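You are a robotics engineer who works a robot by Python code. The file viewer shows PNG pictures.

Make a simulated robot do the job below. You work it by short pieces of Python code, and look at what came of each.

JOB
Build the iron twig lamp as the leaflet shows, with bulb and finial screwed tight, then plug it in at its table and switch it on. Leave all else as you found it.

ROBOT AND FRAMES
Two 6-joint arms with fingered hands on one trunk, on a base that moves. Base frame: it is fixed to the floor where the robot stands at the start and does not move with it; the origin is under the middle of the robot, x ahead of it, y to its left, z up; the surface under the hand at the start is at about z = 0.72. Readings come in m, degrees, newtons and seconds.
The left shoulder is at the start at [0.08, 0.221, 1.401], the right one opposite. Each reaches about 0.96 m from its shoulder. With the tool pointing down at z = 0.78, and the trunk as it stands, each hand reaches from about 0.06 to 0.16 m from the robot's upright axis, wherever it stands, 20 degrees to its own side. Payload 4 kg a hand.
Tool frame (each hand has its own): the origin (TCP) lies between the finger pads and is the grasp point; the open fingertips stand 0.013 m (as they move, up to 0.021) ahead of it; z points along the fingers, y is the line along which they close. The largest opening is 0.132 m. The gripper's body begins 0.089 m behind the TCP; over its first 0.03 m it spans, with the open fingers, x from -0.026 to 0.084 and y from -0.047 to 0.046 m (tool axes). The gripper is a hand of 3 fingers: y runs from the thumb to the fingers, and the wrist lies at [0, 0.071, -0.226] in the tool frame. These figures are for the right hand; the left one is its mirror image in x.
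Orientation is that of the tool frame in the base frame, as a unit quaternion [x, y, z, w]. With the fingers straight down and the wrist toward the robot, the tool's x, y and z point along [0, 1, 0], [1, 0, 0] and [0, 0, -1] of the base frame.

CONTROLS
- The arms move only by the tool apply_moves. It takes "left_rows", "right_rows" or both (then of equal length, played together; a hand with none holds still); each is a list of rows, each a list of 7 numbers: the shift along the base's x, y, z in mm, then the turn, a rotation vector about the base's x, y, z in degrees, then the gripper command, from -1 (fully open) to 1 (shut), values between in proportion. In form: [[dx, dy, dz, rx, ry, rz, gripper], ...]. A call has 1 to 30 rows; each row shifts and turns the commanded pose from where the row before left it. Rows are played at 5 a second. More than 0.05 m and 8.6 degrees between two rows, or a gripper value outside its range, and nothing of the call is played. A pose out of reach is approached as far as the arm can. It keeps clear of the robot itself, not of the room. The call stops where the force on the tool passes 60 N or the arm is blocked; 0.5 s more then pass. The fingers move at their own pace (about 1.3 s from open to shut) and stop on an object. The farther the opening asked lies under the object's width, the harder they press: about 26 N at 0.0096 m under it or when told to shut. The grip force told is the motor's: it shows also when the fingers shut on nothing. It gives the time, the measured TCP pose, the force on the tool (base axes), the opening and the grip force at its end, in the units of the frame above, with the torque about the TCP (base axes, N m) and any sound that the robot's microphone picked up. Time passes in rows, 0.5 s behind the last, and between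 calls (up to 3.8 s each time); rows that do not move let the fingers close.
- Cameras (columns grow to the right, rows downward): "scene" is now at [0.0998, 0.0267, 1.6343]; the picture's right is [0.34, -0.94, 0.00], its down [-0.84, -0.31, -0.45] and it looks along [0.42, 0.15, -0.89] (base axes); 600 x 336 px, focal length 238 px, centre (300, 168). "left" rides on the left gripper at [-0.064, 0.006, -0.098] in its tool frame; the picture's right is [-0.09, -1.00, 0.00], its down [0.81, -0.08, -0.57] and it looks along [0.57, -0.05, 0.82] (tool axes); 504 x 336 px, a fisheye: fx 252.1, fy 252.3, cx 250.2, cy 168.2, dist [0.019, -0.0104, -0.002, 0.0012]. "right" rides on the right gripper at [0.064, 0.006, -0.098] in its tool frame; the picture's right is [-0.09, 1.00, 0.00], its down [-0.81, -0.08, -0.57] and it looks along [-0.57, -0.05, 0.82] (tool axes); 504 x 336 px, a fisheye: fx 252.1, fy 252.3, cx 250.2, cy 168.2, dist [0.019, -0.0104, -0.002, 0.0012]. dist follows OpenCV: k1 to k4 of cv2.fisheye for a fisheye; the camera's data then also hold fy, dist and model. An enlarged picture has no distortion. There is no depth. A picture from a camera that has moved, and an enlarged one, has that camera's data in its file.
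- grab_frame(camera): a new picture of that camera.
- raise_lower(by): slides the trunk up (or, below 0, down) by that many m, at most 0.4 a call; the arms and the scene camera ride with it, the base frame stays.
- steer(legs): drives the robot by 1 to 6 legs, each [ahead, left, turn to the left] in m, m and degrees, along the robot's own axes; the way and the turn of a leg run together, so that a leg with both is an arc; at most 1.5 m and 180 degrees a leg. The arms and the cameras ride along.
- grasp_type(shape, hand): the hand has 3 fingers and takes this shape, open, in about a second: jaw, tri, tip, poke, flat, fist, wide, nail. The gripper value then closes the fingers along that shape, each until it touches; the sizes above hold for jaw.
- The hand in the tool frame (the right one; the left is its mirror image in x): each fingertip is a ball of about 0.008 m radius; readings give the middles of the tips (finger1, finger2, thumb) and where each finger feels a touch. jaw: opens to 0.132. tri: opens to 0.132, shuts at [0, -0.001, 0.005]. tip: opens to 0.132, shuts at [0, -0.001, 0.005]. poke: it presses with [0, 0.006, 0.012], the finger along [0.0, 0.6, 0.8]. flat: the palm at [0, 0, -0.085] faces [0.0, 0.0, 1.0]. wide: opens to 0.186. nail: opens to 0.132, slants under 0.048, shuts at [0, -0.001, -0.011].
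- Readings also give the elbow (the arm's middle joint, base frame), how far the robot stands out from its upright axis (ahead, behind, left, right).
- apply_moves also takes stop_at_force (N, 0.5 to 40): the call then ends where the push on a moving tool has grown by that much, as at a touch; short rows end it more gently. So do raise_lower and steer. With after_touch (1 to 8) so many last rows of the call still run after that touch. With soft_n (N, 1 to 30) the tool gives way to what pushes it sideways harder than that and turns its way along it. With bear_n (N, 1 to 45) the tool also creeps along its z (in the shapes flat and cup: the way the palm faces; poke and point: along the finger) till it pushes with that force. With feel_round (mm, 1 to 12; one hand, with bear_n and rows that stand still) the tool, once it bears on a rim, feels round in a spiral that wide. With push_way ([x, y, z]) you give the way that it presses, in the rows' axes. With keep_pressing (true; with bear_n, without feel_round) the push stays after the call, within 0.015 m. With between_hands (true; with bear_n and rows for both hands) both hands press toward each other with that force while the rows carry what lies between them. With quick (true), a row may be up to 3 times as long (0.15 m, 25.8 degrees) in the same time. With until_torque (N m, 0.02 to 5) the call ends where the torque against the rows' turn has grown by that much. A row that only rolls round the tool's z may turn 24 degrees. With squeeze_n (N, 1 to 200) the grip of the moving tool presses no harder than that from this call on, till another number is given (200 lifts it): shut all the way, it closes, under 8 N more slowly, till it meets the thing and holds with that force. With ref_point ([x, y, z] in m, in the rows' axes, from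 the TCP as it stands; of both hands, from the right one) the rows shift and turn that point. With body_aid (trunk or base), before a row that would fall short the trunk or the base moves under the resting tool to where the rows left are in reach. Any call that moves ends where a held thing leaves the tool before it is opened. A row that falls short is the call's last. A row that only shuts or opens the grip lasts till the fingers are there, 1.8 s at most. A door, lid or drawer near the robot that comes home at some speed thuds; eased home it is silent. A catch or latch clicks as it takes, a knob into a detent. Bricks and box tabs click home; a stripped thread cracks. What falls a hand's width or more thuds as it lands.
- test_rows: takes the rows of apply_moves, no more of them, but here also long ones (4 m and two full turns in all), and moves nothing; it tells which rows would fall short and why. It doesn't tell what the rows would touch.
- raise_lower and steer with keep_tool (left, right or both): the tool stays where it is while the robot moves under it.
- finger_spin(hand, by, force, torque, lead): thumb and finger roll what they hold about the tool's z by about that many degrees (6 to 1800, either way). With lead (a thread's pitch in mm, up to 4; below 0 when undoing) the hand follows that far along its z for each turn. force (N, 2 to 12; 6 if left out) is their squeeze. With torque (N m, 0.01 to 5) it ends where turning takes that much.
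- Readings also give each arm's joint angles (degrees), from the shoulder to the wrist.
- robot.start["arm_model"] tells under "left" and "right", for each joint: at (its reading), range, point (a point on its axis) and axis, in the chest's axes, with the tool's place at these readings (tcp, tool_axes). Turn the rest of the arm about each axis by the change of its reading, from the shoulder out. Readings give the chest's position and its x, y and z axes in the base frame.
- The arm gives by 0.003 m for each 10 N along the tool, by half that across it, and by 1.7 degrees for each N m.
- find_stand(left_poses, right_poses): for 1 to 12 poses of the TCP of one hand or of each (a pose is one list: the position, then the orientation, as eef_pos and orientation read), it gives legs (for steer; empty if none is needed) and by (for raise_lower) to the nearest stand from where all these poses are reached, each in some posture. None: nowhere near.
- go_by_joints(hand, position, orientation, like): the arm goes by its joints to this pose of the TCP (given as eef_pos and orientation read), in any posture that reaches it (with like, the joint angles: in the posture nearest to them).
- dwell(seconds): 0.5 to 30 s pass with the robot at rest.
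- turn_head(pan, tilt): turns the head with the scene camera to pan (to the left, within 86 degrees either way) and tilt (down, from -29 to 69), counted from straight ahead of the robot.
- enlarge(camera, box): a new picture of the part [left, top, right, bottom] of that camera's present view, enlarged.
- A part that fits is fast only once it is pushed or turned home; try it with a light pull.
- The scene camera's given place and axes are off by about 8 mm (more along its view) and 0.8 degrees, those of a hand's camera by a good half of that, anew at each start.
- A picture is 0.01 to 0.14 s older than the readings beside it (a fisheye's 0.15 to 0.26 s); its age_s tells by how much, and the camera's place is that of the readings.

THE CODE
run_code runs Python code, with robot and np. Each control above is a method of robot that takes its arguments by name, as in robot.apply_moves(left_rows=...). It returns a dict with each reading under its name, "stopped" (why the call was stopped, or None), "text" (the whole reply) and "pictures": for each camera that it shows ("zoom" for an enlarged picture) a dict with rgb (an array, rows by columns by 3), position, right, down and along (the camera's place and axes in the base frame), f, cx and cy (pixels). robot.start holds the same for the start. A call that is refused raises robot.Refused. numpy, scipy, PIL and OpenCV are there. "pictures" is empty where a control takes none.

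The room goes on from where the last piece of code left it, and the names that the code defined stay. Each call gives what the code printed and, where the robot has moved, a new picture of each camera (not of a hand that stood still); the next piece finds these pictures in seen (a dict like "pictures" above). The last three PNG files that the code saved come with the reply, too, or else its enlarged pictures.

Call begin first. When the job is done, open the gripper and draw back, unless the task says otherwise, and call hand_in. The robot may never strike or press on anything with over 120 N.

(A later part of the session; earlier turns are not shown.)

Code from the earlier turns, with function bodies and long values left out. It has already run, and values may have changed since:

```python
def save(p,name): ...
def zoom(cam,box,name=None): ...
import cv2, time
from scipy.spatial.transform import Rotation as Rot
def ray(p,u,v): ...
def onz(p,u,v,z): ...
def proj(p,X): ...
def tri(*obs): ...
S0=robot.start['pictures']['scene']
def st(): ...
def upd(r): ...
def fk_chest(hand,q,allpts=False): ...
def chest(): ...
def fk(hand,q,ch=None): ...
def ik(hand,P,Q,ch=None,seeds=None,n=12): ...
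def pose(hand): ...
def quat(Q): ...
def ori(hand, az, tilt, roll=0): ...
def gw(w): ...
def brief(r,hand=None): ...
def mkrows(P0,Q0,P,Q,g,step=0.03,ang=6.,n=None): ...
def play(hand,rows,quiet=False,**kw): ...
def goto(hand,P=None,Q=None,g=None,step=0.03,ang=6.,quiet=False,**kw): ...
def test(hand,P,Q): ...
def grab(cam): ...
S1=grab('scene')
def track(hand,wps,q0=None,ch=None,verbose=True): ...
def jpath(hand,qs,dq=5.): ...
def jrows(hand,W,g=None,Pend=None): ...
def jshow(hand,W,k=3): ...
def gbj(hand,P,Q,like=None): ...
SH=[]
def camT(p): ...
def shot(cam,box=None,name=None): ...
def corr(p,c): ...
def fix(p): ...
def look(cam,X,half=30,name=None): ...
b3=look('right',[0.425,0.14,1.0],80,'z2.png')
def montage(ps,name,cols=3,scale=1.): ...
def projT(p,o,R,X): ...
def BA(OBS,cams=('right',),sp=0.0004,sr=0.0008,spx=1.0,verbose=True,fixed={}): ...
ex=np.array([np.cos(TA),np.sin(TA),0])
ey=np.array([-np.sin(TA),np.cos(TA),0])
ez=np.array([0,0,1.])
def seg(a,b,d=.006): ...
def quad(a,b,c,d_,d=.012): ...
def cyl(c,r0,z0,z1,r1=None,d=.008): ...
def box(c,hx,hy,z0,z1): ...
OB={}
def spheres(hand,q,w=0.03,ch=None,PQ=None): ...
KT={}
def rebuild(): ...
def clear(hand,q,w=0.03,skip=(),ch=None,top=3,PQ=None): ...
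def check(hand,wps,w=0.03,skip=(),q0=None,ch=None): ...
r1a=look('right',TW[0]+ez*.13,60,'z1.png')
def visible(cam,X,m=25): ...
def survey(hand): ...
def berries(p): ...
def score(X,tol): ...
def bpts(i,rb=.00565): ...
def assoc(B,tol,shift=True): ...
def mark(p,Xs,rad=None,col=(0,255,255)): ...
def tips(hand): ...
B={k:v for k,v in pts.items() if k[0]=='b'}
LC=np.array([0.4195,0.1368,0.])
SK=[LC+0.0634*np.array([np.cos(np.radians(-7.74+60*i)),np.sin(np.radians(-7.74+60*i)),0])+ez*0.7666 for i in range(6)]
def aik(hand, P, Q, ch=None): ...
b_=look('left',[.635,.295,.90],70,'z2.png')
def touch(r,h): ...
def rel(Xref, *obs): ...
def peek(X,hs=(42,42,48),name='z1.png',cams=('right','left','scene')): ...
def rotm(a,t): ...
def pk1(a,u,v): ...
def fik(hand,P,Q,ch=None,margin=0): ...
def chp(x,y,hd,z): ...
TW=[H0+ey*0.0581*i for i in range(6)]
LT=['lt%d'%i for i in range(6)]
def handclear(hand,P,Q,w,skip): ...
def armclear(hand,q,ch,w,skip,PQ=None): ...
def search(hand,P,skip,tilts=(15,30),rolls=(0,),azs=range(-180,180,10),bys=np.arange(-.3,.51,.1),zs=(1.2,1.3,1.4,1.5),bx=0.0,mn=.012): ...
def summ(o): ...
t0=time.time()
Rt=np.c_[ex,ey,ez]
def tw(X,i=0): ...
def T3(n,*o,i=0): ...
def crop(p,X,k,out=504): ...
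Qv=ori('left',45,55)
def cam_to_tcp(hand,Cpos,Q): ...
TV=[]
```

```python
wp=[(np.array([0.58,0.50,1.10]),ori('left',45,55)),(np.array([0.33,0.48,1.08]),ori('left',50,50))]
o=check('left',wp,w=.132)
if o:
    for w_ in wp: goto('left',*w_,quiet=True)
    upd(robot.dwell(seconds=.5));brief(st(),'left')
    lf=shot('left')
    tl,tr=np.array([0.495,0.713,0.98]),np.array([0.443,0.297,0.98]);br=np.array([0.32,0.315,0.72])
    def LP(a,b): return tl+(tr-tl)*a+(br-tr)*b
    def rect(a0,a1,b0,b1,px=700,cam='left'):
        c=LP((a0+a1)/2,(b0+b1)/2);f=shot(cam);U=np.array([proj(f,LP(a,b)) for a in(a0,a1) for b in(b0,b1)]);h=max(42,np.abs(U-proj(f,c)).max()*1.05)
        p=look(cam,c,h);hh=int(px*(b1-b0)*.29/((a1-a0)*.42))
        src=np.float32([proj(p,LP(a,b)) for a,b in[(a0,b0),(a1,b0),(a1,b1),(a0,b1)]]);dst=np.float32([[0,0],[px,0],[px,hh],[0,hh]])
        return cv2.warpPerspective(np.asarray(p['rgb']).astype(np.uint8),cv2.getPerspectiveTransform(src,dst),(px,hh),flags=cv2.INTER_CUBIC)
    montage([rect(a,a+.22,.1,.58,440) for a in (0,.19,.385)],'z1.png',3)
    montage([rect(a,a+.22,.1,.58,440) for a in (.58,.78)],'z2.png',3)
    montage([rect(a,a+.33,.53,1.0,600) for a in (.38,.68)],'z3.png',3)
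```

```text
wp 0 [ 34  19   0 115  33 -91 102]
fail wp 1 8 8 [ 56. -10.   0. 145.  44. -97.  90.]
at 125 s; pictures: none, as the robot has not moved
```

```python
tl,tr=np.array([0.495,0.713,0.98]),np.array([0.443,0.297,0.98]);br=np.array([0.32,0.315,0.72])
def LP(a,b): return tl+(tr-tl)*a+(br-tr)*b
for P_ in [(0.36,0.52,1.04),(0.34,0.58,1.03),(0.33,0.60,0.98)]:
  for az,tilt in [(50,60),(70,60),(70,45),(30,70)]:
    s=fik('left',np.array(P_),ori('left',az,tilt),margin=3)
    print(P_,az,tilt,[(np.round(q).astype(int).tolist(),clear('left',q,.132,top=1)) for q in s[:1]])
```

```text
(0.36, 0.52, 1.04) 50 60 [([59, -3, 0, 134, -134, 103, -89], [(0.065, 'leaflet', 'tip')])]
(0.36, 0.52, 1.04) 70 60 [([51, -7, 0, 137, -151, 90, -72], [(0.059, 'leaflet', 'tip')])]
(0.36, 0.52, 1.04) 70 45 [([48, -17, 0, 139, -155, 70, -82], [(0.06, 'leaflet', 'tip')])]
(0.36, 0.52, 1.04) 30 70 []
(0.34, 0.58, 1.03) 50 60 [([67, 2, 0, 125, -131, 105, -95], [(0.079, 'leaflet', 'tip')])]
(0.34, 0.58, 1.03) 70 60 [([61, -2, 0, 130, -145, 92, -79], [(0.071, 'leaflet', 'tip')])]
(0.34, 0.58, 1.03) 70 45 [([59, -12, 0, 133, -146, 74, -92], [(0.071, 'leaflet', 'tip')])]
(0.34, 0.58, 1.03) 30 70 []
(0.33, 0.6, 0.98) 50 60 [([70, 1, 0, 118, -131, 101, -104], [(0.068, 'leaflet', 'tip')])]
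(0.33, 0.6, 0.98) 70 60 [([64, -4, 0, 122, -143, 86, -87], [(0.06, 'leaflet', 'tip')])]
(0.33, 0.6, 0.98) 70 45 [([63, -13, 0, 125, -142, 69, -100], [(0.06, 'leaflet', 'tip')])]
(0.33, 0.6, 0.98) 30 70 []
at 125 s; pictures: none, as the robot has not moved
```

```python
wp=[(np.array([0.58,0.53,1.09]),ori('left',50,55)),(np.array([0.42,0.54,1.08]),ori('left',60,55)),(np.array([0.35,0.53,1.04]),ori('left',65,55))]
o=check('left',wp,w=.132)
def rect(a0,a1,b0,b1,px=700,cam='left'):
    c=LP((a0+a1)/2,(b0+b1)/2);f=shot(cam);U=np.array([proj(f,LP(a,b)) for a in(a0,a1) for b in(b0,b1)]);h=max(42,np.abs(U-proj(f,c)).max()*1.05)
    p=look(cam,c,h);hh=int(px*(b1-b0)*.29/((a1-a0)*.42))
    src=np.float32([proj(p,LP(a,b)) for a,b in[(a0,b0),(a1,b0),(a1,b1),(a0,b1)]]);dst=np.float32([[0,0],[px,0],[px,hh],[0,hh]])
    return cv2.warpPerspective(np.asarray(p['rgb']).astype(np.uint8),cv2.getPerspectiveTransform(src,dst),(px,hh),flags=cv2.INTER_CUBIC)
if o:
    for w_ in wp: goto('left',*w_,quiet=True)
    upd(robot.dwell(seconds=.5));brief(st(),'left')
    montage([rect(a,a+.22,.1,.58,440) for a in (0,.19,.385)],'z1.png',3)
    montage([rect(a,a+.22,.1,.58,440) for a in (.58,.78)],'z2.png',3)
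    montage([rect(a,a+.33,.53,1.0,600) for a in (.38,.68)],'z3.png',3)
```

```text
wp 0 [ 35  19   0 111  31 -88 103]
wp 1 [ 49   3   0 132  33 -93 103]
wp 2 [ 56  -9   0 137  34 -88  98]
min clear (0.067, 'leaflet', 'tip') at 10 of 11 end [(0.067, 'leaflet', 'tip'), (0.202, 'lt3', 'elbow'), (0.208, 'stem', 'elbow')]
l P [0.3511 0.5306 1.0407] F [0.2, -0.1, -0.3] T [-0.02, 0.01, 0.02] w 0.1317 g 0.2 q [56, -10, 0, 138, 34, -88, 97]
at 130 s; pictures: scene, left, z1.png, z2.png, z3.png
```

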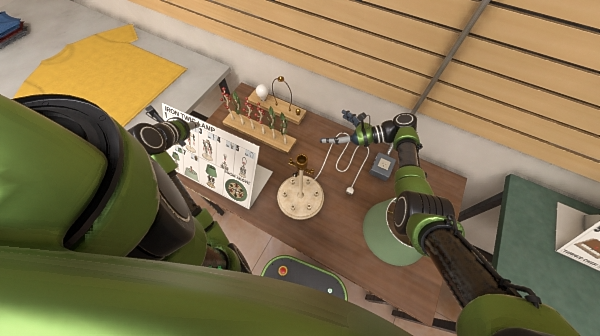

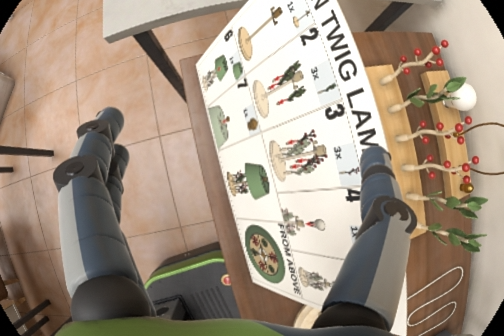

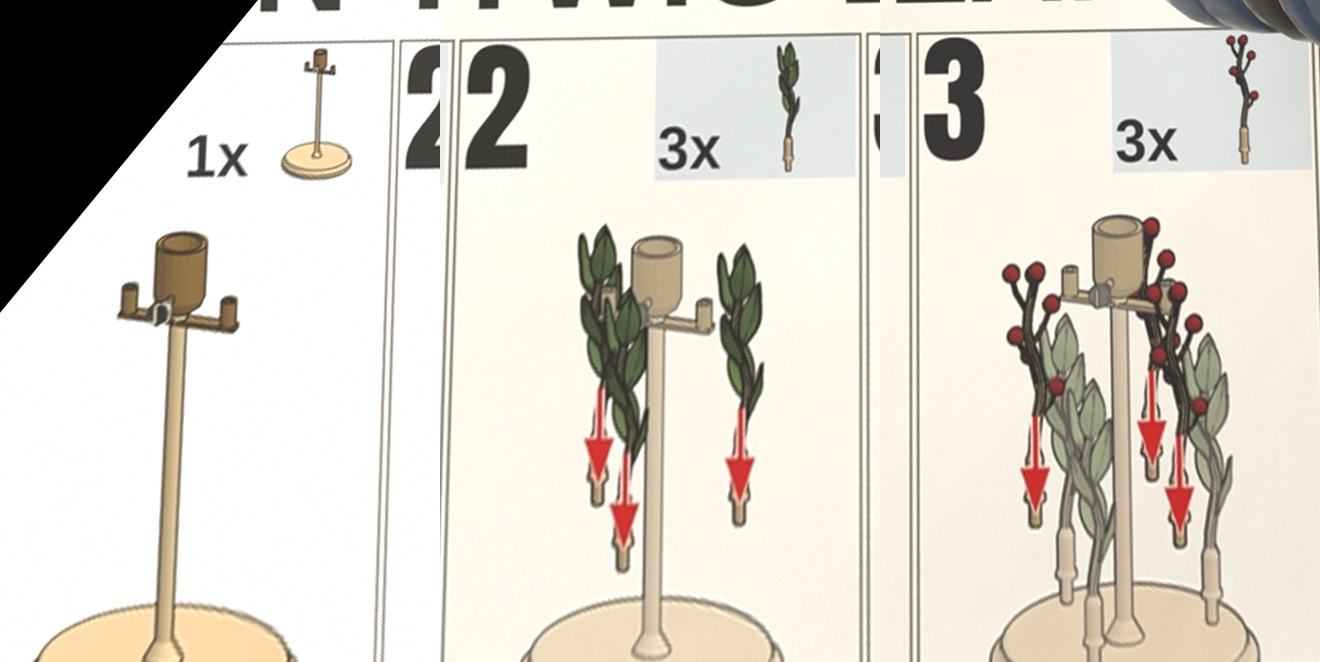

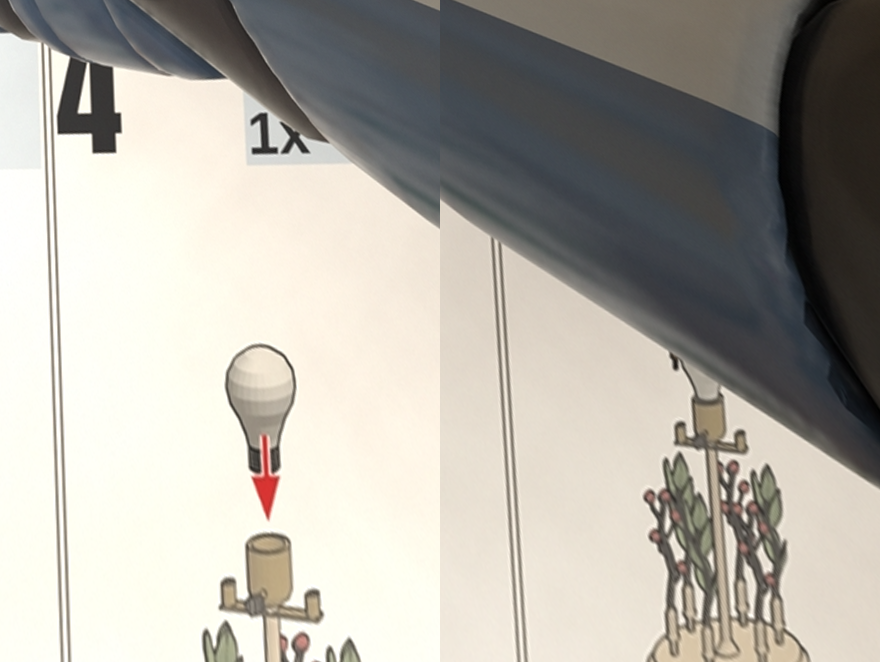

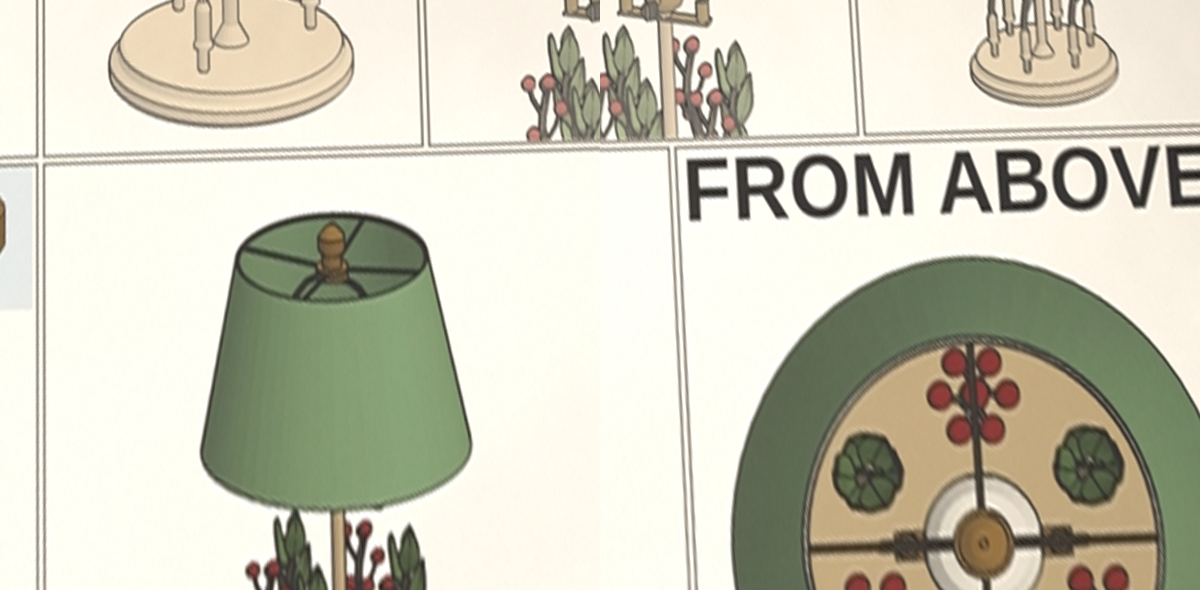

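```python
def view(p,X,d,half,out=504,up=ez):
    # re-render an enlarged picture as a camera aimed at X, with 'up' upward; half = half extent in m
    o=np.array(p['position']);a=X-o;L=np.linalg.norm(a);a/=L;r_=np.cross(a,up);r_/=np.linalg.norm(r_);dn=np.cross(a,r_);f=out/2/half*L
    Ks=np.array([[p['f'],0,p['cx']],[0,p['f'],p['cy']],[0,0,1]]);Kd=np.array([[f,0,out/2],[0,f,out/2],[0,0,1]])
    Hm=Kd@np.array([r_,dn,a])@np.array([p['right'],p['down'],p['along']]).T@np.linalg.inv(Ks)
    q=dict(p);q['rgb']=cv2.warpPerspective(np.asarray(p['rgb']).astype(np.uint8),Hm,(out,out),flags=cv2.INTER_CUBIC)
    Rn=np.c_[r_,dn,a];Rs=np.c_[p['right'],p['down'],p['along']]
    q.update(f=f,cx=out/2,cy=out/2,right=r_,down=dn,along=a);q['rawT']=(p['rawT'][0],p['rawT'][1]@Rs.T@Rn);q['id']=len(SH);SH.append(q);return q
def aim(cam,X,half,out=504,up=ez):
    f=shot(cam);SH.pop();X=np.array(X,float);L=np.linalg.norm(X-f['position']);h=max(42 if cam!='scene' else 50,half/L*252*1.25*(1 if cam!='scene' else 1.8))
    return view(look(cam,X,h),X,None,half,out,up)
F2=aim('left',TW[1]+ez*.12,.075,700);F5=aim('left',TW[4]+ez*.12,.075,700)
montage([F2,F5],'z1.png',2)
shot('left',[0,20,260,300],'z2.png');
```

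```text
at 130 s; pictures: z1.png, z2.png
```

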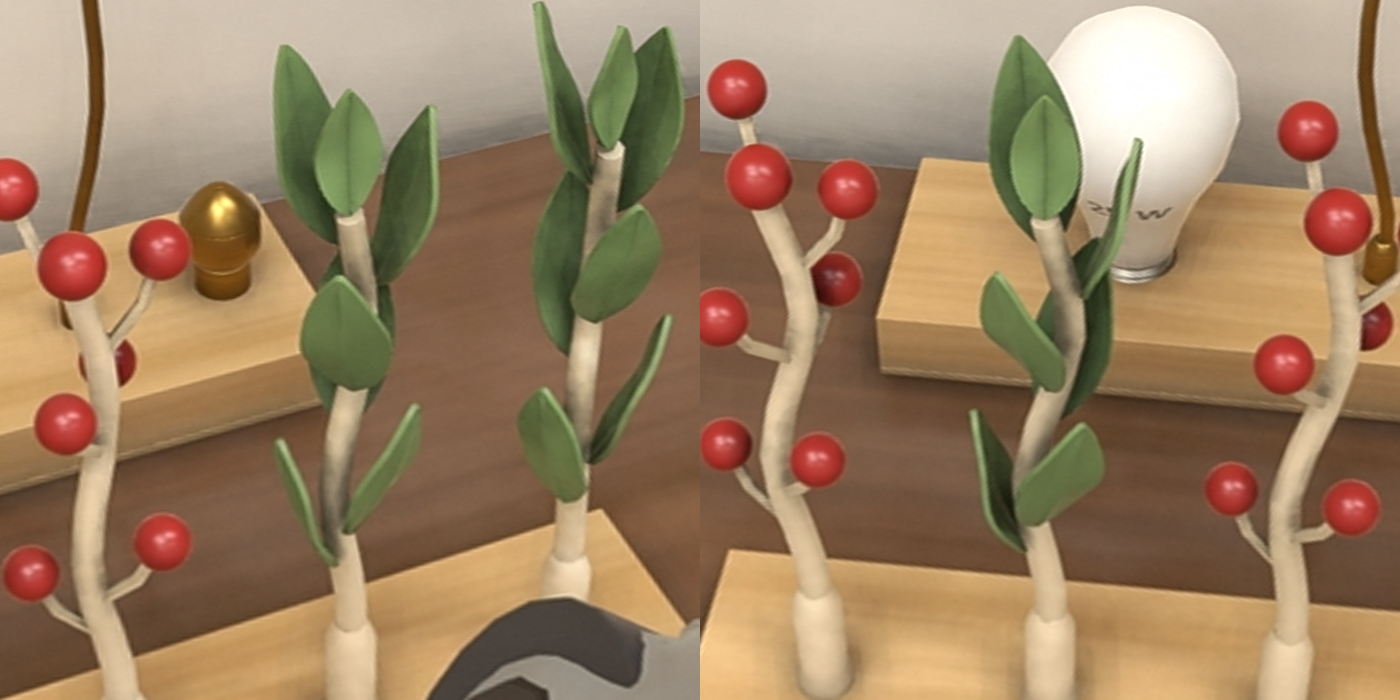

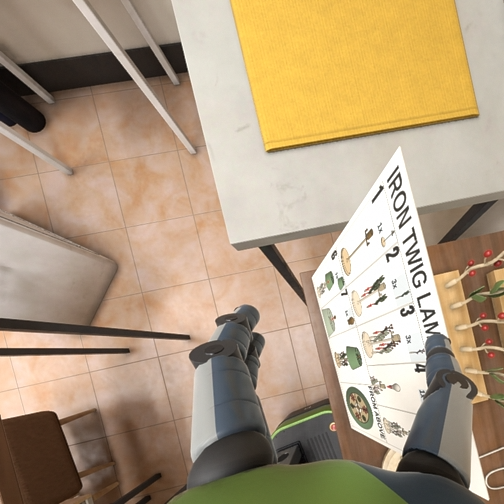

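```python
for n,a,b2_ in [('A',(284,46),(322,90)),('B',(433,107),(336,388)),('C',(340,278),(101,248)),('E',(417,406),(196,355)),('F',(281,441),(184,143)),('T',(350,91),(240,238))]: T3(n,(F2,*a),(TV[1],*b2_),i=1)
for n,a,b2_ in [('A',(318,37),(316,100)),('B',(438,140),(324,398)),('C',(297,273),(91,262)),('E',(383,423),(192,372)),('F',(274,412),(178,158))]: T3(n,(F5,*a),(TV[3],*b2_),i=4)
def onplane(p,u,v,X0,n):
    o,d=ray(p,u,v);return o+d*((X0-o)@n)/(d@n)
for n,a,uo in [('Tb',(345,218),-.002),('Ab',(335,238),.002),('Bb',(385,295),0),('Cb',(355,390),-.004),('Db',(368,412),.002),('Eb',(328,524),-.004),('Fb',(322,550),0),('ctop',(350,618),0)]:
    print(n,tw(onplane(F5,*a,TW[4]+ex*uo,ex),4))
for n,X in B.items():
    i=int(np.argmin([np.linalg.norm((X-t)[:2]) for t in TW]));print(i,n,tw(X,i))
```

```text
A (array([ 14.2,   9. , 190.8]), 16.8, 32) [0.9 0.9]
B (array([ -0.7, -17.1, 178.7]), 17.1, -92) [0.5 0.5]
C (array([-14.9,   9.4, 154.1]), 17.6, 148) [0.8 0.8]
E (array([-14.8,  -8.6, 113.1]), 17.1, -150) [0.6 0.6]
F (array([ 0. , 17.5, 99.7]), 17.5, 90) [1.1 1.1]
T (array([ -0.6,   1.2, 187.3]), 1.4, 114) [0.9 0.9]
A (array([ 13.7,   8.3, 190.5]), 16.0, 31) [0.3 0.3]
B (array([ -2.1, -17.3, 179.6]), 17.4, -97) [0.1 0.1]
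C (array([-16.3,   8.9, 155.1]), 18.6, 151) [0.4 0.4]
E (array([-16.2,  -9. , 115.2]), 18.5, -151) [0. 0.]
F (array([ -1.5,  17.3, 100.6]), 17.4, 95) [0.6 0.6]
Tb (array([ -2. ,   0.8, 158.2]), 2.1, 159)
Ab (array([  2. ,   3.4, 149.4]), 3.9, 59)
Bb (array([  0. ,  -7.3, 136.6]), 7.3, -90)
Cb (array([ -4. ,  -1.6, 112.1]), 4.3, -158)
Db (array([ 2. , -3.8, 99.7]), 4.3, -62)
Eb (array([-4. ,  4.6, 68.1]), 6.1, 131)
Fb (array([ 0. ,  6.7, 54.1]), 6.7, 90)
ctop (array([ 0. ,  0. , 29.9]), 0.0, 0)
2 b00 (array([ -0.6, -15.8, 161.1]), 15.8, -92)
2 b01 (array([-15.2,  -7.1,  97.3]), 16.8, -155)
2 b02 (array([ 14.4,   9.6, 172.9]), 17.3, 34)
2 b03 (array([ 15. ,  -7. , 122.6]), 16.5, -25)
2 b04 (array([-14.8,  10.3, 136.2]), 18.1, 145)
2 b05 (array([-0.3, 18.3, 82.5]), 18.3, 91)
3 b06 (array([ -0.8, -15.7, 161.1]), 15.7, -93)
3 b07 (array([ 14.6,  -7. , 122.8]), 16.2, -26)
3 b08 (array([-15.2,  -7.2,  95.8]), 16.9, -155)
3 b10 (array([-0.3, 18.3, 80.8]), 18.3, 91)
3 b11 (array([-15.1,  10.3, 136.2]), 18.2, 146)
3 b12 (array([ 14.3,   9.8, 172.3]), 17.3, 34)
5 b15 (array([-15.5,  -7.2,  96. ]), 17.1, -155)
5 b16 (array([ 14.3,  -6.7, 121.6]), 15.7, -25)
5 b17 (array([ -1.3, -15.5, 160.6]), 15.6, -95)
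5 b18 (array([-15.4,  10.4, 135.8]), 18.6, 146)
5 b20 (array([ 14. ,   9.9, 171.7]), 17.2, 35)
2 b47 (array([ -1.3,   2.2, 163.3]), 2.5, 120)
3 b48 (array([ -1.6,   2.3, 163. ]), 2.8, 124)
5 b49 (array([ -1.8,   2.5, 162.5]), 3.1, 126)
5 b50 (array([-1. , 18.6, 82.4]), 18.7, 93)
at 130 s; pictures: none, as the robot has not moved
```

```python
from scipy.optimize import minimize
def leafpts(b,t,hw,n=None):
    b,t=np.array(b,float),np.array(t,float);a=t-b;L=np.linalg.norm(a);a/=L
    if n is None: n=np.array([t[0],t[1],0.])
    n=n-a*(n@a);n/=np.linalg.norm(n);s=np.cross(a,n);o=[]
    for f in np.linspace(0,1,60):
        w=hw*np.sin(np.pi*f**.85)**.75+.3
        for g in np.linspace(-1,1,max(3,int(w*2.4))):
            o.append(b+a*L*f+s*w*g+n*(1.5*np.sin(np.pi*f)-2.2*abs(g)*w/hw))
    return np.c_[np.array(o),np.full(len(o),1.2)]
stem=np.array([(0,0,158),(1,-4,145),(1,-6,133),(0,-3,112),(-1,3,90),(0,5,68),(0,3,50),(0,0,30)],float)
def rod(a,b,r): s=seg(a,b,.6);return np.c_[s,np.full(len(s),r)]
STEM=np.vstack([rod(stem[i],stem[i+1],3.4) for i in range(len(stem)-1)])
LEAF=np.vstack([STEM]+[leafpts(*a) for a in [((2,3,149),(14.5,8.5,191),10),((0,-7,136.5),(0,-17,179),10),((-4,-1.5,112),(-15,8.7,154.5),10),((2,-4,99.5),(15,-8.5,141),10),((-4,4.5,68),(-15,-8.7,114),10),((0,0,158),(0,0,188),7.5,np.array([-1.,0,0]))]])
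BER=np.vstack([STEM,[[-1,1,163,6.2]]]+[rod(a,b,1.5) for a,b in [((1,-4,140),(0,-17,161)),((1,-1,152),(14.7,8.5,172.5)),((0,-3,116),(-15,9,136)),((0,-2,104),(15,-8.3,122.5))]]+[[[*b,5.7]] for b in [(0,-17,161),(14.7,8.5,172.5),(-15,9,136),(15,-8.3,122.5),(-15,-8.5,96.5)]])
def contacts(M,c,Q):
    X=(M[:,:3]-c)@Q;r=M[:,3];out=[]
    for x0,sy,sl in [(-12,1,1.2),(12,1,1.2),(0,-1,.8)]:
        best=None
        for t in (0,3,6,10,15,20,26):
            d2=(8+t*.05+r)**2-(X[:,0]-x0)**2-(X[:,2]+t)**2;ok=d2>0
            if not ok.any(): continue
            y=np.where(ok,sy*X[:,1]+np.sqrt(np.maximum(d2,0))-t*sl,-1e9);i=y.argmax()
            if best is None or y[i]>best[0]:
                cc=np.array([x0,sy*(y[i]+t*sl),-t]);n=X[i]-cc;n/=np.linalg.norm(n);best=(y[i],cc+8*n,n)
        if best is None: return None
        out.append(best)
    return out
GA=np.array([(a,b,1-a-b) for a in np.linspace(-1.5,2.5,21) for b in np.linspace(-1.5,2.5,21)]+[(.5+k*s+l*k,.5+k*s-l*k,-2*k*s) for k in(4,20) for s in(-1,1) for l in(-.6,-.3,0,.3,.6)])
def quality(M,c,Q):
    o=contacts(M,c,Q)
    if o is None: return 90,None
    if (o[0][0]+o[1][0])/2+o[2][0]<19 or abs(o[0][0]-o[1][0])>12: return 90,o
    Pc=np.array([x[1] for x in o]);N=np.array([x[2] for x in o]);Z=GA@Pc;F=GA[:,:,None]*(Z[:,None]-Pc[None]);best=90
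    for s in (1,-1):
        Fn=np.linalg.norm(F,axis=2)+1e-9;ang=np.degrees(np.arccos(np.clip((s*F*N[None]).sum(2)/Fn,-1,1))).max(1)
        rat=(s*-F[:,0,1])/((s*-F[:,1,1])+1e-9);ang[(rat<.4)|(rat>2.5)]=90;best=min(best,ang.min())
    return best,o
def Qtw(yaz,lean=0,leanx=0):
    y=np.array([np.cos(np.radians(yaz)),np.sin(np.radians(yaz)),0]);z=np.array([0,0,-1.]);Q=np.c_[np.cross(y,z),y,z]
    return Q@Rot.from_euler('yx',[lean,leanx],degrees=True).as_matrix()
def robust(M,yaz,z,lat,lean=0,leanx=0):
    Q=Qtw(yaz,lean,leanx);c=np.array([0,0,z])+Qtw(yaz)[:,0]*lat;qs=[quality(M,c,Q)[0]]
    if qs[0]>42: return 90,qs[0]
    for d in (Q[:,0]*1.5,-Q[:,0]*1.5,ez*2,-ez*2): qs.append(quality(M,c+d,Q)[0])
    for a in(-7,7): qs.append(quality(M,c,Qtw(yaz+a,lean,leanx))[0])
    return max(qs),np.mean(qs)
t0=time.time();res=[]
for yaz in range(0,360,15):
    rr=[(*robust(LEAF,yaz,z,lat),yaz,z,lat) for z in range(120,175,5) for lat in range(-8,9,2)]
    rr.sort();res+=rr;print(yaz,[(round(r_[0]),round(r_[1]),r_[3],r_[4]) for r_ in rr[:4]])
print(time.time()-t0)
```

```text
0 [(27, 21, 130, -8), (27, 25, 170, 4), (28, 25, 170, 6), (29, 24, 125, -6)]
15 [(25, 23, 170, 0), (27, 24, 170, 2), (29, 26, 170, 4), (33, 27, 160, -6)]
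30 [(18, 16, 135, 2), (20, 14, 130, 2), (24, 18, 135, 0), (25, 23, 165, -8)]
45 [(29, 27, 160, 0), (29, 20, 130, 2), (29, 22, 125, 0), (31, 28, 160, -2)]
60 [(26, 25, 165, -2), (26, 24, 165, -4), (26, 24, 170, -4), (27, 26, 170, -2)]
75 [(29, 25, 150, 6), (30, 28, 160, -2), (30, 28, 150, 8), (33, 29, 155, 8)]
90 [(31, 29, 155, 8), (32, 28, 125, -6), (35, 32, 150, 4), (37, 32, 125, -4)]
105 [(35, 32, 155, 6), (36, 34, 125, -2), (36, 34, 125, -4), (37, 34, 155, 2)]
120 [(30, 26, 125, 2), (30, 25, 125, 4), (32, 28, 120, -4), (35, 30, 125, 0)]
135 [(21, 19, 135, 2), (23, 21, 130, 2), (25, 22, 135, 0), (26, 23, 125, 2)]
150 [(20, 18, 135, 2), (21, 19, 135, 0), (21, 19, 140, 2), (22, 20, 130, 0)]
165 [(22, 20, 135, 2), (24, 22, 130, 2), (24, 20, 135, 0), (24, 22, 130, 0)]
180 [(27, 22, 170, 6), (28, 25, 125, 0), (29, 27, 125, 2), (30, 25, 170, 4)]
195 [(28, 25, 170, 6), (31, 27, 150, -2), (31, 27, 150, -4), (31, 23, 170, 8)]
210 [(26, 25, 170, 8), (26, 25, 170, 6), (31, 29, 150, -4), (32, 29, 140, 0)]
225 [(34, 27, 125, 6), (35, 32, 150, -2), (36, 33, 150, 0), (36, 32, 150, -4)]
240 [(34, 31, 160, 4), (34, 30, 165, 6), (35, 32, 150, 2), (36, 33, 155, 2)]
255 [(37, 31, 140, -6), (37, 32, 155, -2), (38, 26, 125, -2), (38, 28, 130, -2)]
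270 [(19, 17, 130, -2), (23, 20, 165, 2), (23, 18, 130, -4), (24, 21, 160, 0)]
285 [(25, 15, 170, 4), (28, 26, 125, 0), (30, 25, 130, 2), (31, 27, 130, -2)]
300 [(29, 26, 125, 4), (31, 27, 140, 2), (31, 26, 155, -6), (33, 27, 125, 2)]
315 [(27, 24, 125, 2), (27, 25, 130, 2), (27, 24, 130, 4), (28, 25, 125, 0)]
330 [(25, 23, 125, -2), (26, 24, 130, -2), (27, 24, 125, 0), (27, 24, 130, 0)]
345 [(24, 22, 130, -4), (25, 22, 125, -4), (26, 23, 125, -2), (27, 24, 120, -2)]
19.63459086418152
at 130 s; pictures: none, as the robot has not moved
```

```python
for lean in (-25,-15):
  for yaz in (135,150,165,180):
    rr=sorted([(*robust(LEAF,yaz,z,lat,lean),yaz,z,lat) for z in range(125,175,3) for lat in range(-8,9,2)]);print('leaf',lean,yaz,[(round(r_[0]),round(r_[1]),r_[3],r_[4]) for r_ in rr[:4]])
for yaz in range(0,360,15):
    rr=sorted([(*robust(BER,yaz,z,lat),yaz,z,lat) for z in range(132,172,3) for lat in range(-12,13,2)]);print('berry',yaz,[(round(r_[0]),round(r_[1]),r_[3],r_[4]) for r_ in rr[:4]])
for nm,M,a in [('leaf',LEAF,(150,135,1,0)),('leaf',LEAF,(150,135,1,-22)),('ber',BER,(180,161,-8,0)),('ber',BER,(180,161,8,0))]:
    Q=Qtw(a[0],a[3]);c=np.array([0,0,a[1]])+Qtw(a[0])[:,0]*a[2];q,o=quality(M,c,Q);print(nm,a,c,q,o)
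```

```text
leaf -25 135 [(21, 19, 134, 2), (23, 15, 173, -8), (23, 21, 131, 2), (23, 16, 173, -6)]
leaf -25 150 [(21, 20, 140, 2), (23, 21, 137, 0), (24, 19, 167, 6), (25, 23, 134, 2)]
leaf -25 165 [(20, 18, 167, 2), (25, 20, 170, 2), (28, 27, 137, 2), (30, 23, 164, 6)]
leaf -25 180 [(21, 20, 170, 4), (24, 20, 167, 4), (24, 22, 173, 4), (25, 22, 173, 2)]
leaf -15 135 [(21, 18, 134, 2), (22, 18, 134, 0), (23, 20, 131, 4), (24, 21, 131, 0)]
leaf -15 150 [(22, 20, 137, 0), (22, 21, 134, 0), (23, 18, 161, 4), (23, 20, 137, 2)]
leaf -15 165 [(28, 23, 170, 2), (30, 25, 137, 2), (30, 26, 137, -2), (30, 28, 134, -2)]
leaf -15 180 [(23, 21, 167, 6), (24, 23, 170, 6), (26, 24, 170, 4), (27, 23, 164, 6)]
berry 0 [(90, 46, 156, -12), (90, 48, 159, 8), (90, 48, 135, -2), (90, 48, 165, 8)]
berry 15 [(53, 46, 162, 4), (62, 49, 159, 4), (90, 41, 138, 6), (90, 42, 165, 6)]
berry 30 [(44, 39, 138, 10), (44, 39, 135, 8), (45, 39, 135, 10), (45, 39, 138, 8)]
berry 45 [(90, 42, 156, -6), (90, 43, 132, 2), (90, 45, 135, 10), (90, 46, 132, 0)]
berry 60 [(46, 41, 135, 10), (46, 41, 138, 10), (54, 44, 132, 2), (90, 42, 168, -10)]
berry 75 [(45, 38, 168, -6), (46, 39, 168, -8), (53, 43, 147, -2), (58, 47, 168, -10)]
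berry 90 [(47, 41, 165, -2), (49, 40, 165, -4), (50, 41, 168, -4), (52, 44, 165, -6)]
berry 105 [(63, 48, 159, 0), (90, 42, 168, -12), (90, 43, 156, -2), (90, 43, 150, 2)]
berry 120 [(90, 42, 168, -12), (90, 42, 168, -6), (90, 43, 165, -6), (90, 43, 132, 8)]
berry 135 [(41, 39, 168, -12), (47, 41, 168, -10), (63, 49, 168, -4), (72, 46, 162, 2)]
berry 150 [(45, 29, 162, -2), (47, 39, 162, 6), (47, 39, 159, 6), (47, 13, 162, 0)]
berry 165 [(33, 28, 162, 12), (35, 31, 165, 12), (36, 31, 159, 12), (36, 30, 162, 10)]
berry 180 [(38, 33, 162, 12), (39, 35, 165, 12), (42, 37, 159, 12), (43, 36, 162, 10)]
berry 195 [(45, 39, 162, 12), (46, 41, 165, 12), (48, 41, 159, 12), (77, 51, 159, 10)]
berry 210 [(51, 45, 168, 6), (52, 44, 168, 4), (90, 44, 138, -10), (90, 45, 165, 0)]
berry 225 [(48, 42, 168, 8), (48, 40, 168, 6), (90, 43, 135, -10), (90, 44, 138, -10)]
berry 240 [(48, 42, 138, -12), (48, 42, 135, -10), (49, 43, 138, -10), (90, 42, 135, -12)]
berry 255 [(39, 34, 135, -10), (40, 34, 138, -10), (55, 42, 141, -10), (90, 42, 135, -8)]
berry 270 [(90, 46, 141, -6), (90, 48, 162, 0), (90, 48, 159, 0), (90, 49, 135, -4)]
berry 285 [(69, 48, 150, -4), (90, 43, 153, -6), (90, 44, 156, -6), (90, 45, 162, -4)]
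berry 300 [(90, 43, 171, 2), (90, 46, 159, -8), (90, 46, 165, -8), (90, 47, 171, 0)]
berry 315 [(32, 26, 168, 2), (35, 27, 168, 0), (35, 29, 168, 4), (37, 29, 168, -2)]
berry 330 [(28, 24, 159, -4), (33, 27, 159, -6), (34, 29, 168, 2), (35, 28, 168, 0)]
berry 345 [(40, 33, 168, -4), (40, 36, 165, -6), (43, 38, 162, -8), (44, 35, 165, -4)]
leaf (150, 135, 1, 0) [ -0.5    -0.866 135.   ] 17.634075336654856 [(np.float64(19.394918088905357), array([-9.4894, 12.0955, -2.1011]), array([ 0.3138, -0.9124, -0.2626])), (np.float64(19.164763156966092), array([10.3024, 11.6465, -2.1432]), array([-0.2122, -0.9398, -0.2679])), (np.float64(25.32661048096716), array([ -0.7556, -17.4902,  -1.421 ]), array([-0.0945,  0.9796, -0.1776]))]
leaf (150, 135, 1, -22) [ -0.5    -0.866 135.   ] 24.118169648304054 [(np.float64(20.92311645247709), array([-10.3106,  13.6471,  -2.8644]), array([ 0.2112, -0.9095, -0.3581])), (np.float64(17.975107470275965), array([ 9.3133, 10.6764, -1.8737]), array([-0.3358, -0.9123, -0.2342])), (np.float64(25.32661048096716), array([ -1.2329, -17.4902,  -1.0345]), array([-0.1541,  0.9796, -0.1293]))]
ber (180, 161, -8, 0) [  0.   8. 161.] 90 [(np.float64(-16.11208154860488), array([ -5.4286, -12.2195,  -9.1429]), array([ 0.8214, -0.4134, -0.3929])), (np.float64(14.139254164525473), array([ 9.1831,  6.7369, -1.1268]), array([-0.3521, -0.9253, -0.1408])), (np.float64(23.223483876492885), array([ -0.2888, -19.3139,  -7.9097]), array([-0.0361,  0.7887, -0.6137]))]
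ber (180, 161, 8, 0) [ -0.  -8. 161.] 45.096092306527964 [(np.float64(14.734627770711516), array([-10.3099,   6.9968,  -1.1268]), array([ 0.2113, -0.9672, -0.1408])), (np.float64(13.367497896016289), array([10.2482,  5.5617,  0.    ]), array([-0.219 , -0.9757,  0.    ])), (np.float64(10.329085148259743), array([ 5.2555, -4.2975,  0.    ]), array([0.6569, 0.7539, 0.    ]))]
at 130 s; pictures: none, as the robot has not moved
```

```python
print('leg foot',onz(S0,220,212,0.0),onz(S1,226,217,0.0),tri((S0,220,212),(S1,226,217)))
for uv in [(262,275),(280,256),(340,280),(348,298)]: print('base',onz(S0,*uv,0.25))
lf=shot('left',[0,20,260,300])
print('left cam: gray leg',onz(lf,300,300,0),' gray corner',onz(lf,235,250,.72),'base corner',onz(lf,325,405,.25),'other legs',onz(lf,188,337,0),onz(lf,130,351,0),onz(lf,158,475,0))
goto('left',[0.45,0.55,1.12],ori('left',55,55),quiet=True)
upd(robot.turn_head(pan=60,tilt=69));save(grab('scene'),'z1.png')
```

```text
leg foot [0.3501 0.7171 0.    ] [0.3546 0.7187 0.    ] (array([ 0.3638,  0.7493, -0.0775]), array([0.0019, 0.0019]))
base [0.0844 0.2353 0.25  ]
base [0.2056 0.1816 0.25  ]
base [ 0.2038 -0.1608  0.25  ]
base [ 0.1375 -0.222   0.25  ]
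left cam: gray leg [0.1972 0.9478 0.    ]  gray corner [0.1761 0.8672 0.72  ] base corner [0.148 0.262 0.25 ] other legs [-0.6007  0.9711  0.    ] [-0.9813  1.0148  0.    ] [-1.1188  0.1675  0.    ]
at 133 s; pictures: scene, left, z1.png
```

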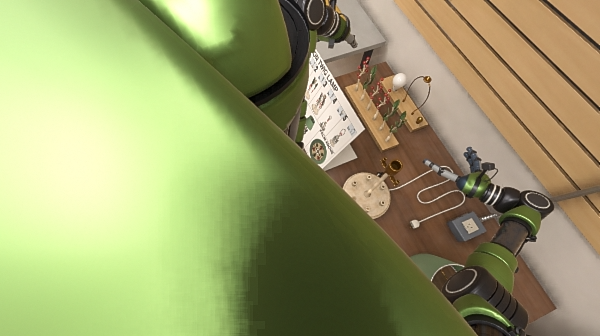

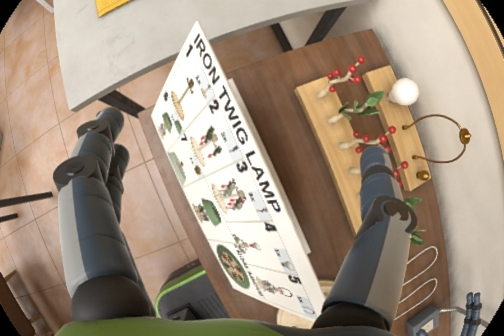

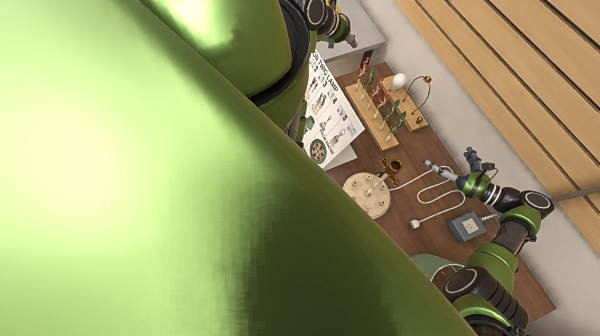

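```python
upd(robot.turn_head(pan=20.1,tilt=63.1))
wp=[(np.array([0.60,0.03,1.03]),ori('right',65,25)),(np.array([0.43,0.02,1.03]),ori('right',55,10))]
o=check('right',wp,w=.132,skip=LT)
if o:
    for w_ in wp: goto('right',*w_,quiet=True)
    upd(robot.dwell(seconds=.5))
K1=aim('right',LC+ez*1.015-ex*.01,.065,600);K2=aim('scene',LC+ez*1.015-ex*.01,.065,600);K3=view(b3,LC+ez*1.015-ex*.01,None,.065,600,ex)
montage([K1,K2,K3],'z1.png',3)
```

```text
wp 0 [  -4   19    0   85   74 -107   26]
wp 1 [ -4 -15   0 115  83 -93  16]
min clear (0.024, 'stem', 'tip') at 6 of 8 end [(0.042, 'stem', 'tip'), (0.127, 'shade', 'wrist'), (0.238, 'leaflet', 'tip')]
at 139 s; pictures: scene, right, z1.png
```

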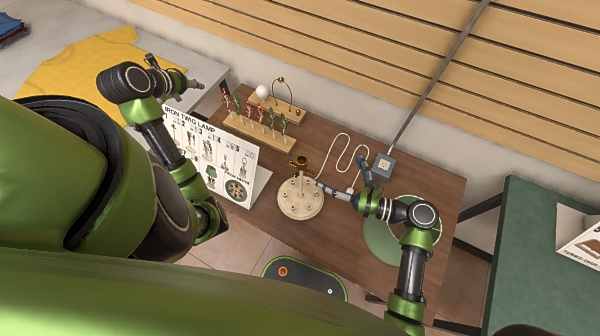

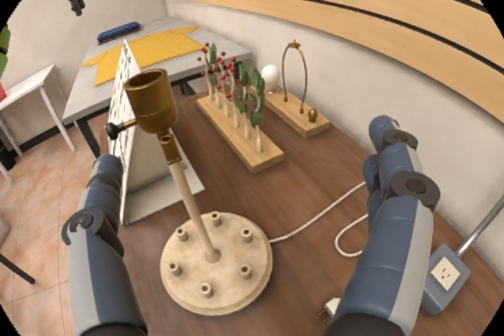

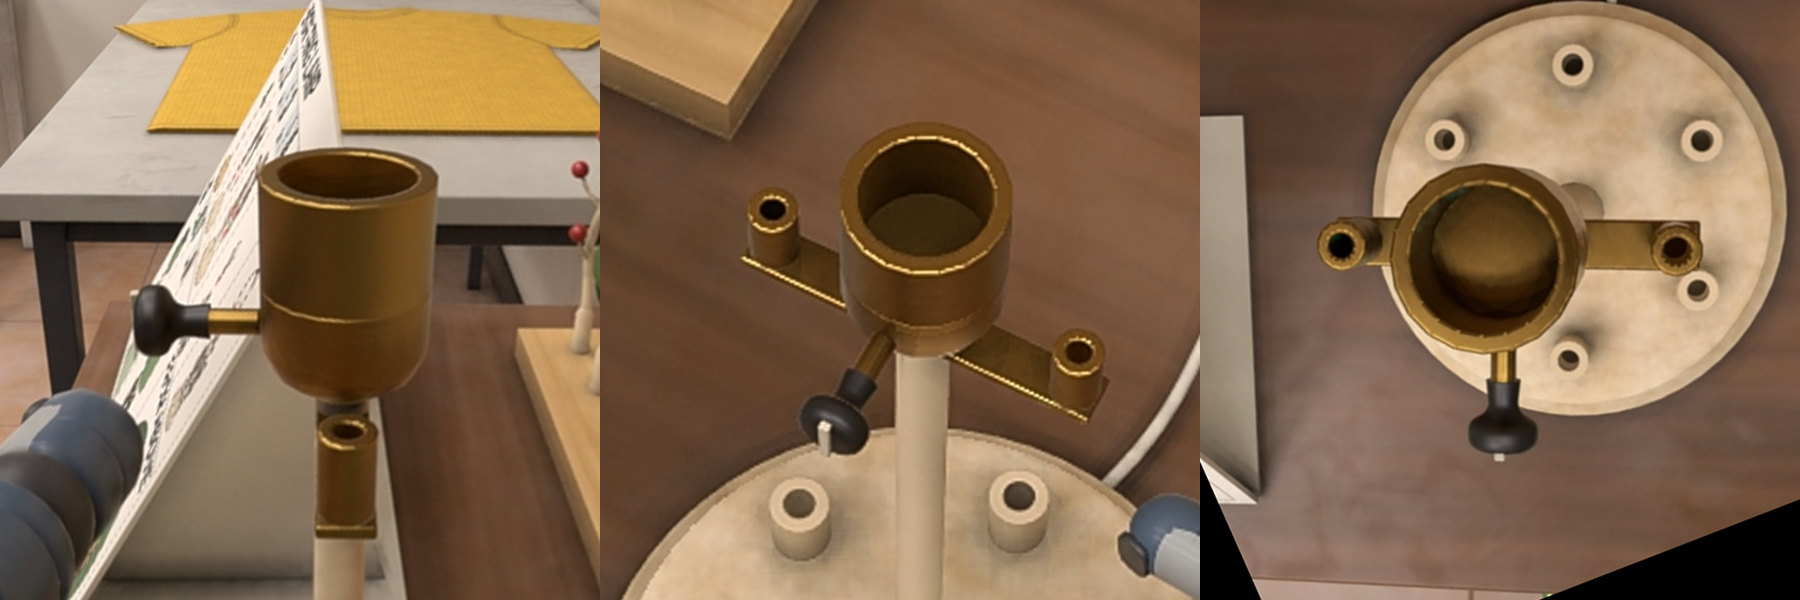

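```python
def TL(n,*o):
    X,e=tri(*o);print(n,X,np.round(Rt.T@(X-LC)*1000,1),np.round(e*1000,1));return X
KN=TL('knob',(K1,153,320),(K2,234,424),(K3,303,435))
BS=TL('socket top',(K1,348,177),(K2,326,199),(K3,283,259))
SLR=TL('sleeve R',(K1,347,431),(K2,478,352),(K3,477,247))
SLL=TL('sleeve L',(K2,172,209),(K3,140,246))
kb=np.vstack([KN+ex*d+.008*(np.cos(a)*ey+np.sin(a)*ez) for d in(-.005,0,.005) for a in np.linspace(0,6.28,12)]+[seg(KN,KN+ex*.03)])
OB['stem']=np.vstack([cyl(LC,.0065,.75,1.0),cyl(LC,.0195,1.0,BS[2]),seg(LC+ez*.99-ey*.043,LC+ez*.99+ey*.043),cyl(SLR,.006,.988,SLR[2]),cyl(SLL,.006,.988,SLL[2]),kb]);rebuild()
def gpose(foot,yaz,z,lat,lean=0,leanx=0):
    Q=Rt@Qtw(yaz,lean,leanx);c=foot+ez*z/1000+Rt@Qtw(yaz)[:,0]*lat/1000
    return c-Q[:,2]*.0045,Q
def evalop(hand,ch,foot,yaz,z,lat,lean,skip,w=.05,branch=None):
    P,Q=gpose(foot,yaz,z,lat,lean);s=fik(hand,P,Q,ch,3);s=[q for q in s if q[5]<0]
    if not s: return None
    return np.round(s[0]).astype(int).tolist(),clear(hand,s[0],w,skip,ch,2,(P,Q))
for by,zc in [(.25,1.45),(.32,1.45),(.32,1.52)]:
    ch=chp(.03+by*.128,by,-7.3,zc);print('---',by,zc)
    print('R pick0',evalop('right',ch,TW[0],174,135,1,-20,LT+['tw0']))
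    for y_ in (90,110): print('R s3',y_,evalop('right',ch,SK[3],y_,135,1,-20,LT))
    print('R pick1',evalop('right',ch,TW[1],150,135,1,0,LT+['tw0','tw1']))
    for y_ in (170,190,210): print('R s5',y_,evalop('right',ch,SK[5],y_,135,1,0,LT))
    print('L pick4',evalop('left',ch,TW[4],150,135,1,0,LT+['tw4']))
    for y_ in (110,130,150): print('L s1',y_,evalop('left',ch,SK[1],y_,135,1,0,LT))
```

```text
knob [0.3785 0.1418 1.0102] [ -41.3   -0.2 1010.2] [0.9 0.4 0.5]
socket top [0.4199 0.1363 1.0433] [   0.4   -0.4 1043.3] [0.6 0.3 0.5]
sleeve R [0.4151 0.099  1.0064] [   0.4  -38.1 1006.4] [1.  0.2 0.9]
sleeve L [0.4252 0.1741 1.0067] [   1.    37.7 1006.7] [0.1 0.1]
--- 0.25 1.45
R pick0 ([-33, 16, 0, 79, -15, -54, -129], [(-0.012, 'stem', 'fore'), (0.025, 'tw1', 'tip')])
R s3 90 None
R s3 110 ([-56, -22, 0, 123, -45, -108, -58], [(0.027, 'stem', 'palm'), (0.122, 'leaflet', 'fing')])
R pick1 ([-45, 40, 0, 44, -40, -76, -97], [(0.01, 'tw2', 'fing'), (0.056, 'tw3', 'fing')])
R s5 170 ([-24, -15, 0, 120, -22, -72, -146], [(-0.009, 'stem', 'palm'), (0.128, 'base', 'tip')])
R s5 190 None
R s5 210 ([-14, -16, 0, 121, 11, -67, 163], [(0.001, 'stem', 'palm'), (0.128, 'base', 'tip')])
L pick4 ([21, 11, 0, 88, 31, -74, 127], [(0.01, 'tw5', 'fing'), (0.019, 'tw3', 'tip')])
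L s1 110 ([-29, -5, 0, 111, 26, -75, 139], [(0.004, 'stem', 'palm'), (0.053, 'leaflet', 'fing')])
L s1 130 ([-32, -7, 0, 113, 12, -68, 162], [(0.004, 'stem', 'palm'), (0.052, 'leaflet', 'fing')])
L s1 150 None
--- 0.32 1.45
R pick0 ([-26, 11, 0, 87, -8, -54, -139], [(-0.007, 'stem', 'fore'), (0.025, 'tw1', 'tip')])
R s3 90 None
R s3 110 ([-44, -31, 0, 129, -44, -97, -65], [(0.027, 'stem', 'palm'), (0.122, 'leaflet', 'fing')])
R pick1 ([-40, 29, 0, 63, -38, -79, -106], [(0.01, 'tw2', 'fing'), (0.056, 'tw3', 'fing')])
R s5 170 ([-9, -18, 0, 123, -13, -67, -160], [(-0.009, 'stem', 'palm'), (0.128, 'base', 'tip')])
R s5 190 None
R s5 210 ([1, -18, 0, 122, 21, -70, 148], [(0.001, 'stem', 'palm'), (0.128, 'base', 'tip')])
L pick4 ([12, 8, 0, 92, 27, -71, 136], [(0.01, 'tw5', 'fing'), (0.019, 'tw3', 'tip')])
L s1 110 ([-38, 1, 0, 105, 21, -71, 148], [(0.004, 'stem', 'palm'), (0.053, 'leaflet', 'fing')])
L s1 130 None
L s1 150 ([-45, 0, 0, 106, -10, -67, -164], [(-0.001, 'stem', 'palm'), (0.061, 'leaflet', 'cam')])
--- 0.32 1.52
R pick0 ([-26, 12, 0, 74, -10, -42, -137], [(0.02, 'stem', 'fore'), (0.025, 'tw1', 'tip')])
R s3 90 ([-46, -25, 0, 113, -41, -105, -42], [(0.031, 'stem', 'palm'), (0.111, 'leaflet', 'fing')])
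R s3 110 ([-44, -31, 0, 117, -44, -89, -57], [(0.027, 'stem', 'palm'), (0.122, 'leaflet', 'fing')])
R pick1 ([-40, 32, 0, 45, -41, -68, -97], [(0.01, 'tw2', 'fing'), (0.056, 'tw3', 'fing')])
R s5 170 ([-9, -19, 0, 112, -15, -55, -156], [(-0.009, 'stem', 'palm'), (0.128, 'base', 'tip')])
R s5 190 None
R s5 210 ([1, -18, 0, 111, 23, -59, 143], [(0.001, 'stem', 'palm'), (0.128, 'base', 'tip')])
L pick4 ([12, 8, 0, 80, 30, -60, 129], [(0.01, 'tw5', 'fing'), (0.019, 'tw3', 'tip')])
L s1 110 ([-38, 0, 0, 94, 23, -61, 143], [(0.004, 'stem', 'palm'), (0.053, 'leaflet', 'fing')])
L s1 130 None
L s1 150 ([-45, -1, 0, 95, -12, -56, -161], [(-0.001, 'stem', 'palm'), (0.061, 'leaflet', 'cam')])
at 139 s; pictures: none, as the robot has not moved
```

```python
for bx,by,zc in [(.07,.30,1.52),(.07,.34,1.52),(.04,.32,1.50)]:
    ch=chp(bx,by,0,zc);print('---',bx,by,zc)
    print('R pick0',evalop('right',ch,TW[0],174,135,1,-12,LT+['tw0']))
    for y_ in (110,120): print('R s3',y_,evalop('right',ch,SK[3],y_,135,1,-12,LT))
    print('R pick1',evalop('right',ch,TW[1],150,135,1,-15,LT+['tw0','tw1']))
    for y_ in (170,180): print('R s5',y_,evalop('right',ch,SK[5],y_,135,1,-15,LT))
    print('L pick4',evalop('left',ch,TW[4],150,135,1,12,LT+['tw4']))
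    for y_ in (110,120): print('L s1',y_,evalop('left',ch,SK[1],y_,135,1,12,LT))
print('table front edge',onz(S0,245,222,.722),onz(S0,400,305,.722))
goto('right',[0.45,-0.02,1.10],ori('right',35,35),quiet=True)
for t in np.linspace(0,1,6):
    ch=chp(.006+.06*t,.32*t,0,1.52);print([clear(h,st()[h+'_joint angles'],.132,LT,ch,1) for h in('left','right')])
```

```text
--- 0.07 0.3 1.52
R pick0 ([-24, 11, 0, 76, -20, -50, -130], [(0.025, 'tw1', 'tip'), (0.029, 'stem', 'fore')])
R s3 110 ([-41, -29, 0, 117, -40, -98, -60], [(0.012, 'stem', 'palm'), (0.118, 'leaflet', 'fing')])
R s3 120 ([-40, -31, 0, 118, -41, -90, -68], [(0.009, 'stem', 'palm'), (0.123, 'leaflet', 'fing')])
R pick1 ([-34, 17, 0, 67, -38, -62, -92], [(0.01, 'tw2', 'tip'), (0.061, 'stem', 'fore')])
R s5 170 None
R s5 180 None
L pick4 ([10, 19, 0, 64, 39, -66, 127], [(0.002, 'tw5', 'fing'), (0.02, 'tw3', 'tip')])
L s1 110 ([-36, 7, 0, 85, 36, -69, 137], [(0.027, 'stem', 'palm'), (0.052, 'leaflet', 'fing')])
L s1 120 ([-37, 5, 0, 88, 31, -64, 147], [(0.027, 'stem', 'palm'), (0.051, 'leaflet', 'fing')])
--- 0.07 0.34 1.52
R pick0 ([-19, 8, 0, 80, -16, -49, -137], [(0.025, 'tw1', 'tip'), (0.035, 'stem', 'fore')])
R s3 110 ([-30, -32, 0, 119, -41, -90, -67], [(0.012, 'stem', 'palm'), (0.118, 'leaflet', 'fing')])
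R s3 120 ([-28, -35, 0, 120, -42, -82, -75], [(0.009, 'stem', 'palm'), (0.123, 'leaflet', 'fing')])
R pick1 ([-29, 13, 0, 73, -36, -61, -97], [(0.01, 'tw2', 'tip'), (0.064, 'tw3', 'tip')])
R s5 170 None
R s5 180 ([22, -22, 0, 112, 25, -56, 163], [(0.012, 'stem', 'fing'), (0.126, 'base', 'tip')])
L pick4 ([5, 18, 0, 66, 38, -64, 131], [(0.002, 'tw5', 'fing'), (0.02, 'tw3', 'tip')])
L s1 110 ([-41, 11, 0, 80, 34, -66, 140], [(0.027, 'stem', 'palm'), (0.052, 'leaflet', 'fing')])
L s1 120 ([-41, 9, 0, 83, 29, -61, 151], [(0.027, 'stem', 'palm'), (0.051, 'leaflet', 'fing')])
--- 0.04 0.32 1.5
R pick0 ([-21, 14, 0, 76, -17, -51, -136], [(0.025, 'tw1', 'tip'), (0.029, 'stem', 'fore')])
R s3 110 ([-31, -27, 0, 120, -42, -95, -70], [(0.012, 'stem', 'palm'), (0.118, 'leaflet', 'fing')])
R s3 120 ([-29, -29, 0, 121, -41, -87, -78], [(0.009, 'stem', 'palm'), (0.123, 'leaflet', 'fing')])
R pick1 ([-30, 19, 0, 68, -36, -62, -97], [(0.01, 'tw2', 'tip'), (0.064, 'tw3', 'tip')])
R s5 170 None
R s5 180 None
L pick4 ([7, 24, 0, 61, 38, -66, 130], [(0.002, 'tw5', 'fing'), (0.02, 'tw3', 'tip')])
L s1 110 ([-36, 12, 0, 81, 35, -71, 138], [(0.027, 'stem', 'palm'), (0.052, 'leaflet', 'fing')])
L s1 120 ([-37, 10, 0, 84, 31, -65, 148], [(0.027, 'stem', 'palm'), (0.051, 'leaflet', 'fing')])
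table front edge [0.2377 0.3024 0.722 ] [ 0.1644 -0.3053  0.722 ]
[[(0.23, 'stem', 'elbow')], [(0.166, 'stem', 'tip')]]
[[(0.236, 'leaflet', 'tip')], [(0.148, 'stem', 'tip')]]
[[(0.237, 'leaflet', 'tip')], [(0.148, 'stem', 'tip')]]
[[(0.238, 'leaflet', 'tip')], [(0.164, 'stem', 'tip')]]
[[(0.245, 'leaflet', 'tip')], [(0.17, 'stem', 'tip')]]
[[(0.244, 'leaflet', 'elbow')], [(0.171, 'stem', 'fore')]]
at 140 s; pictures: scene, right
```

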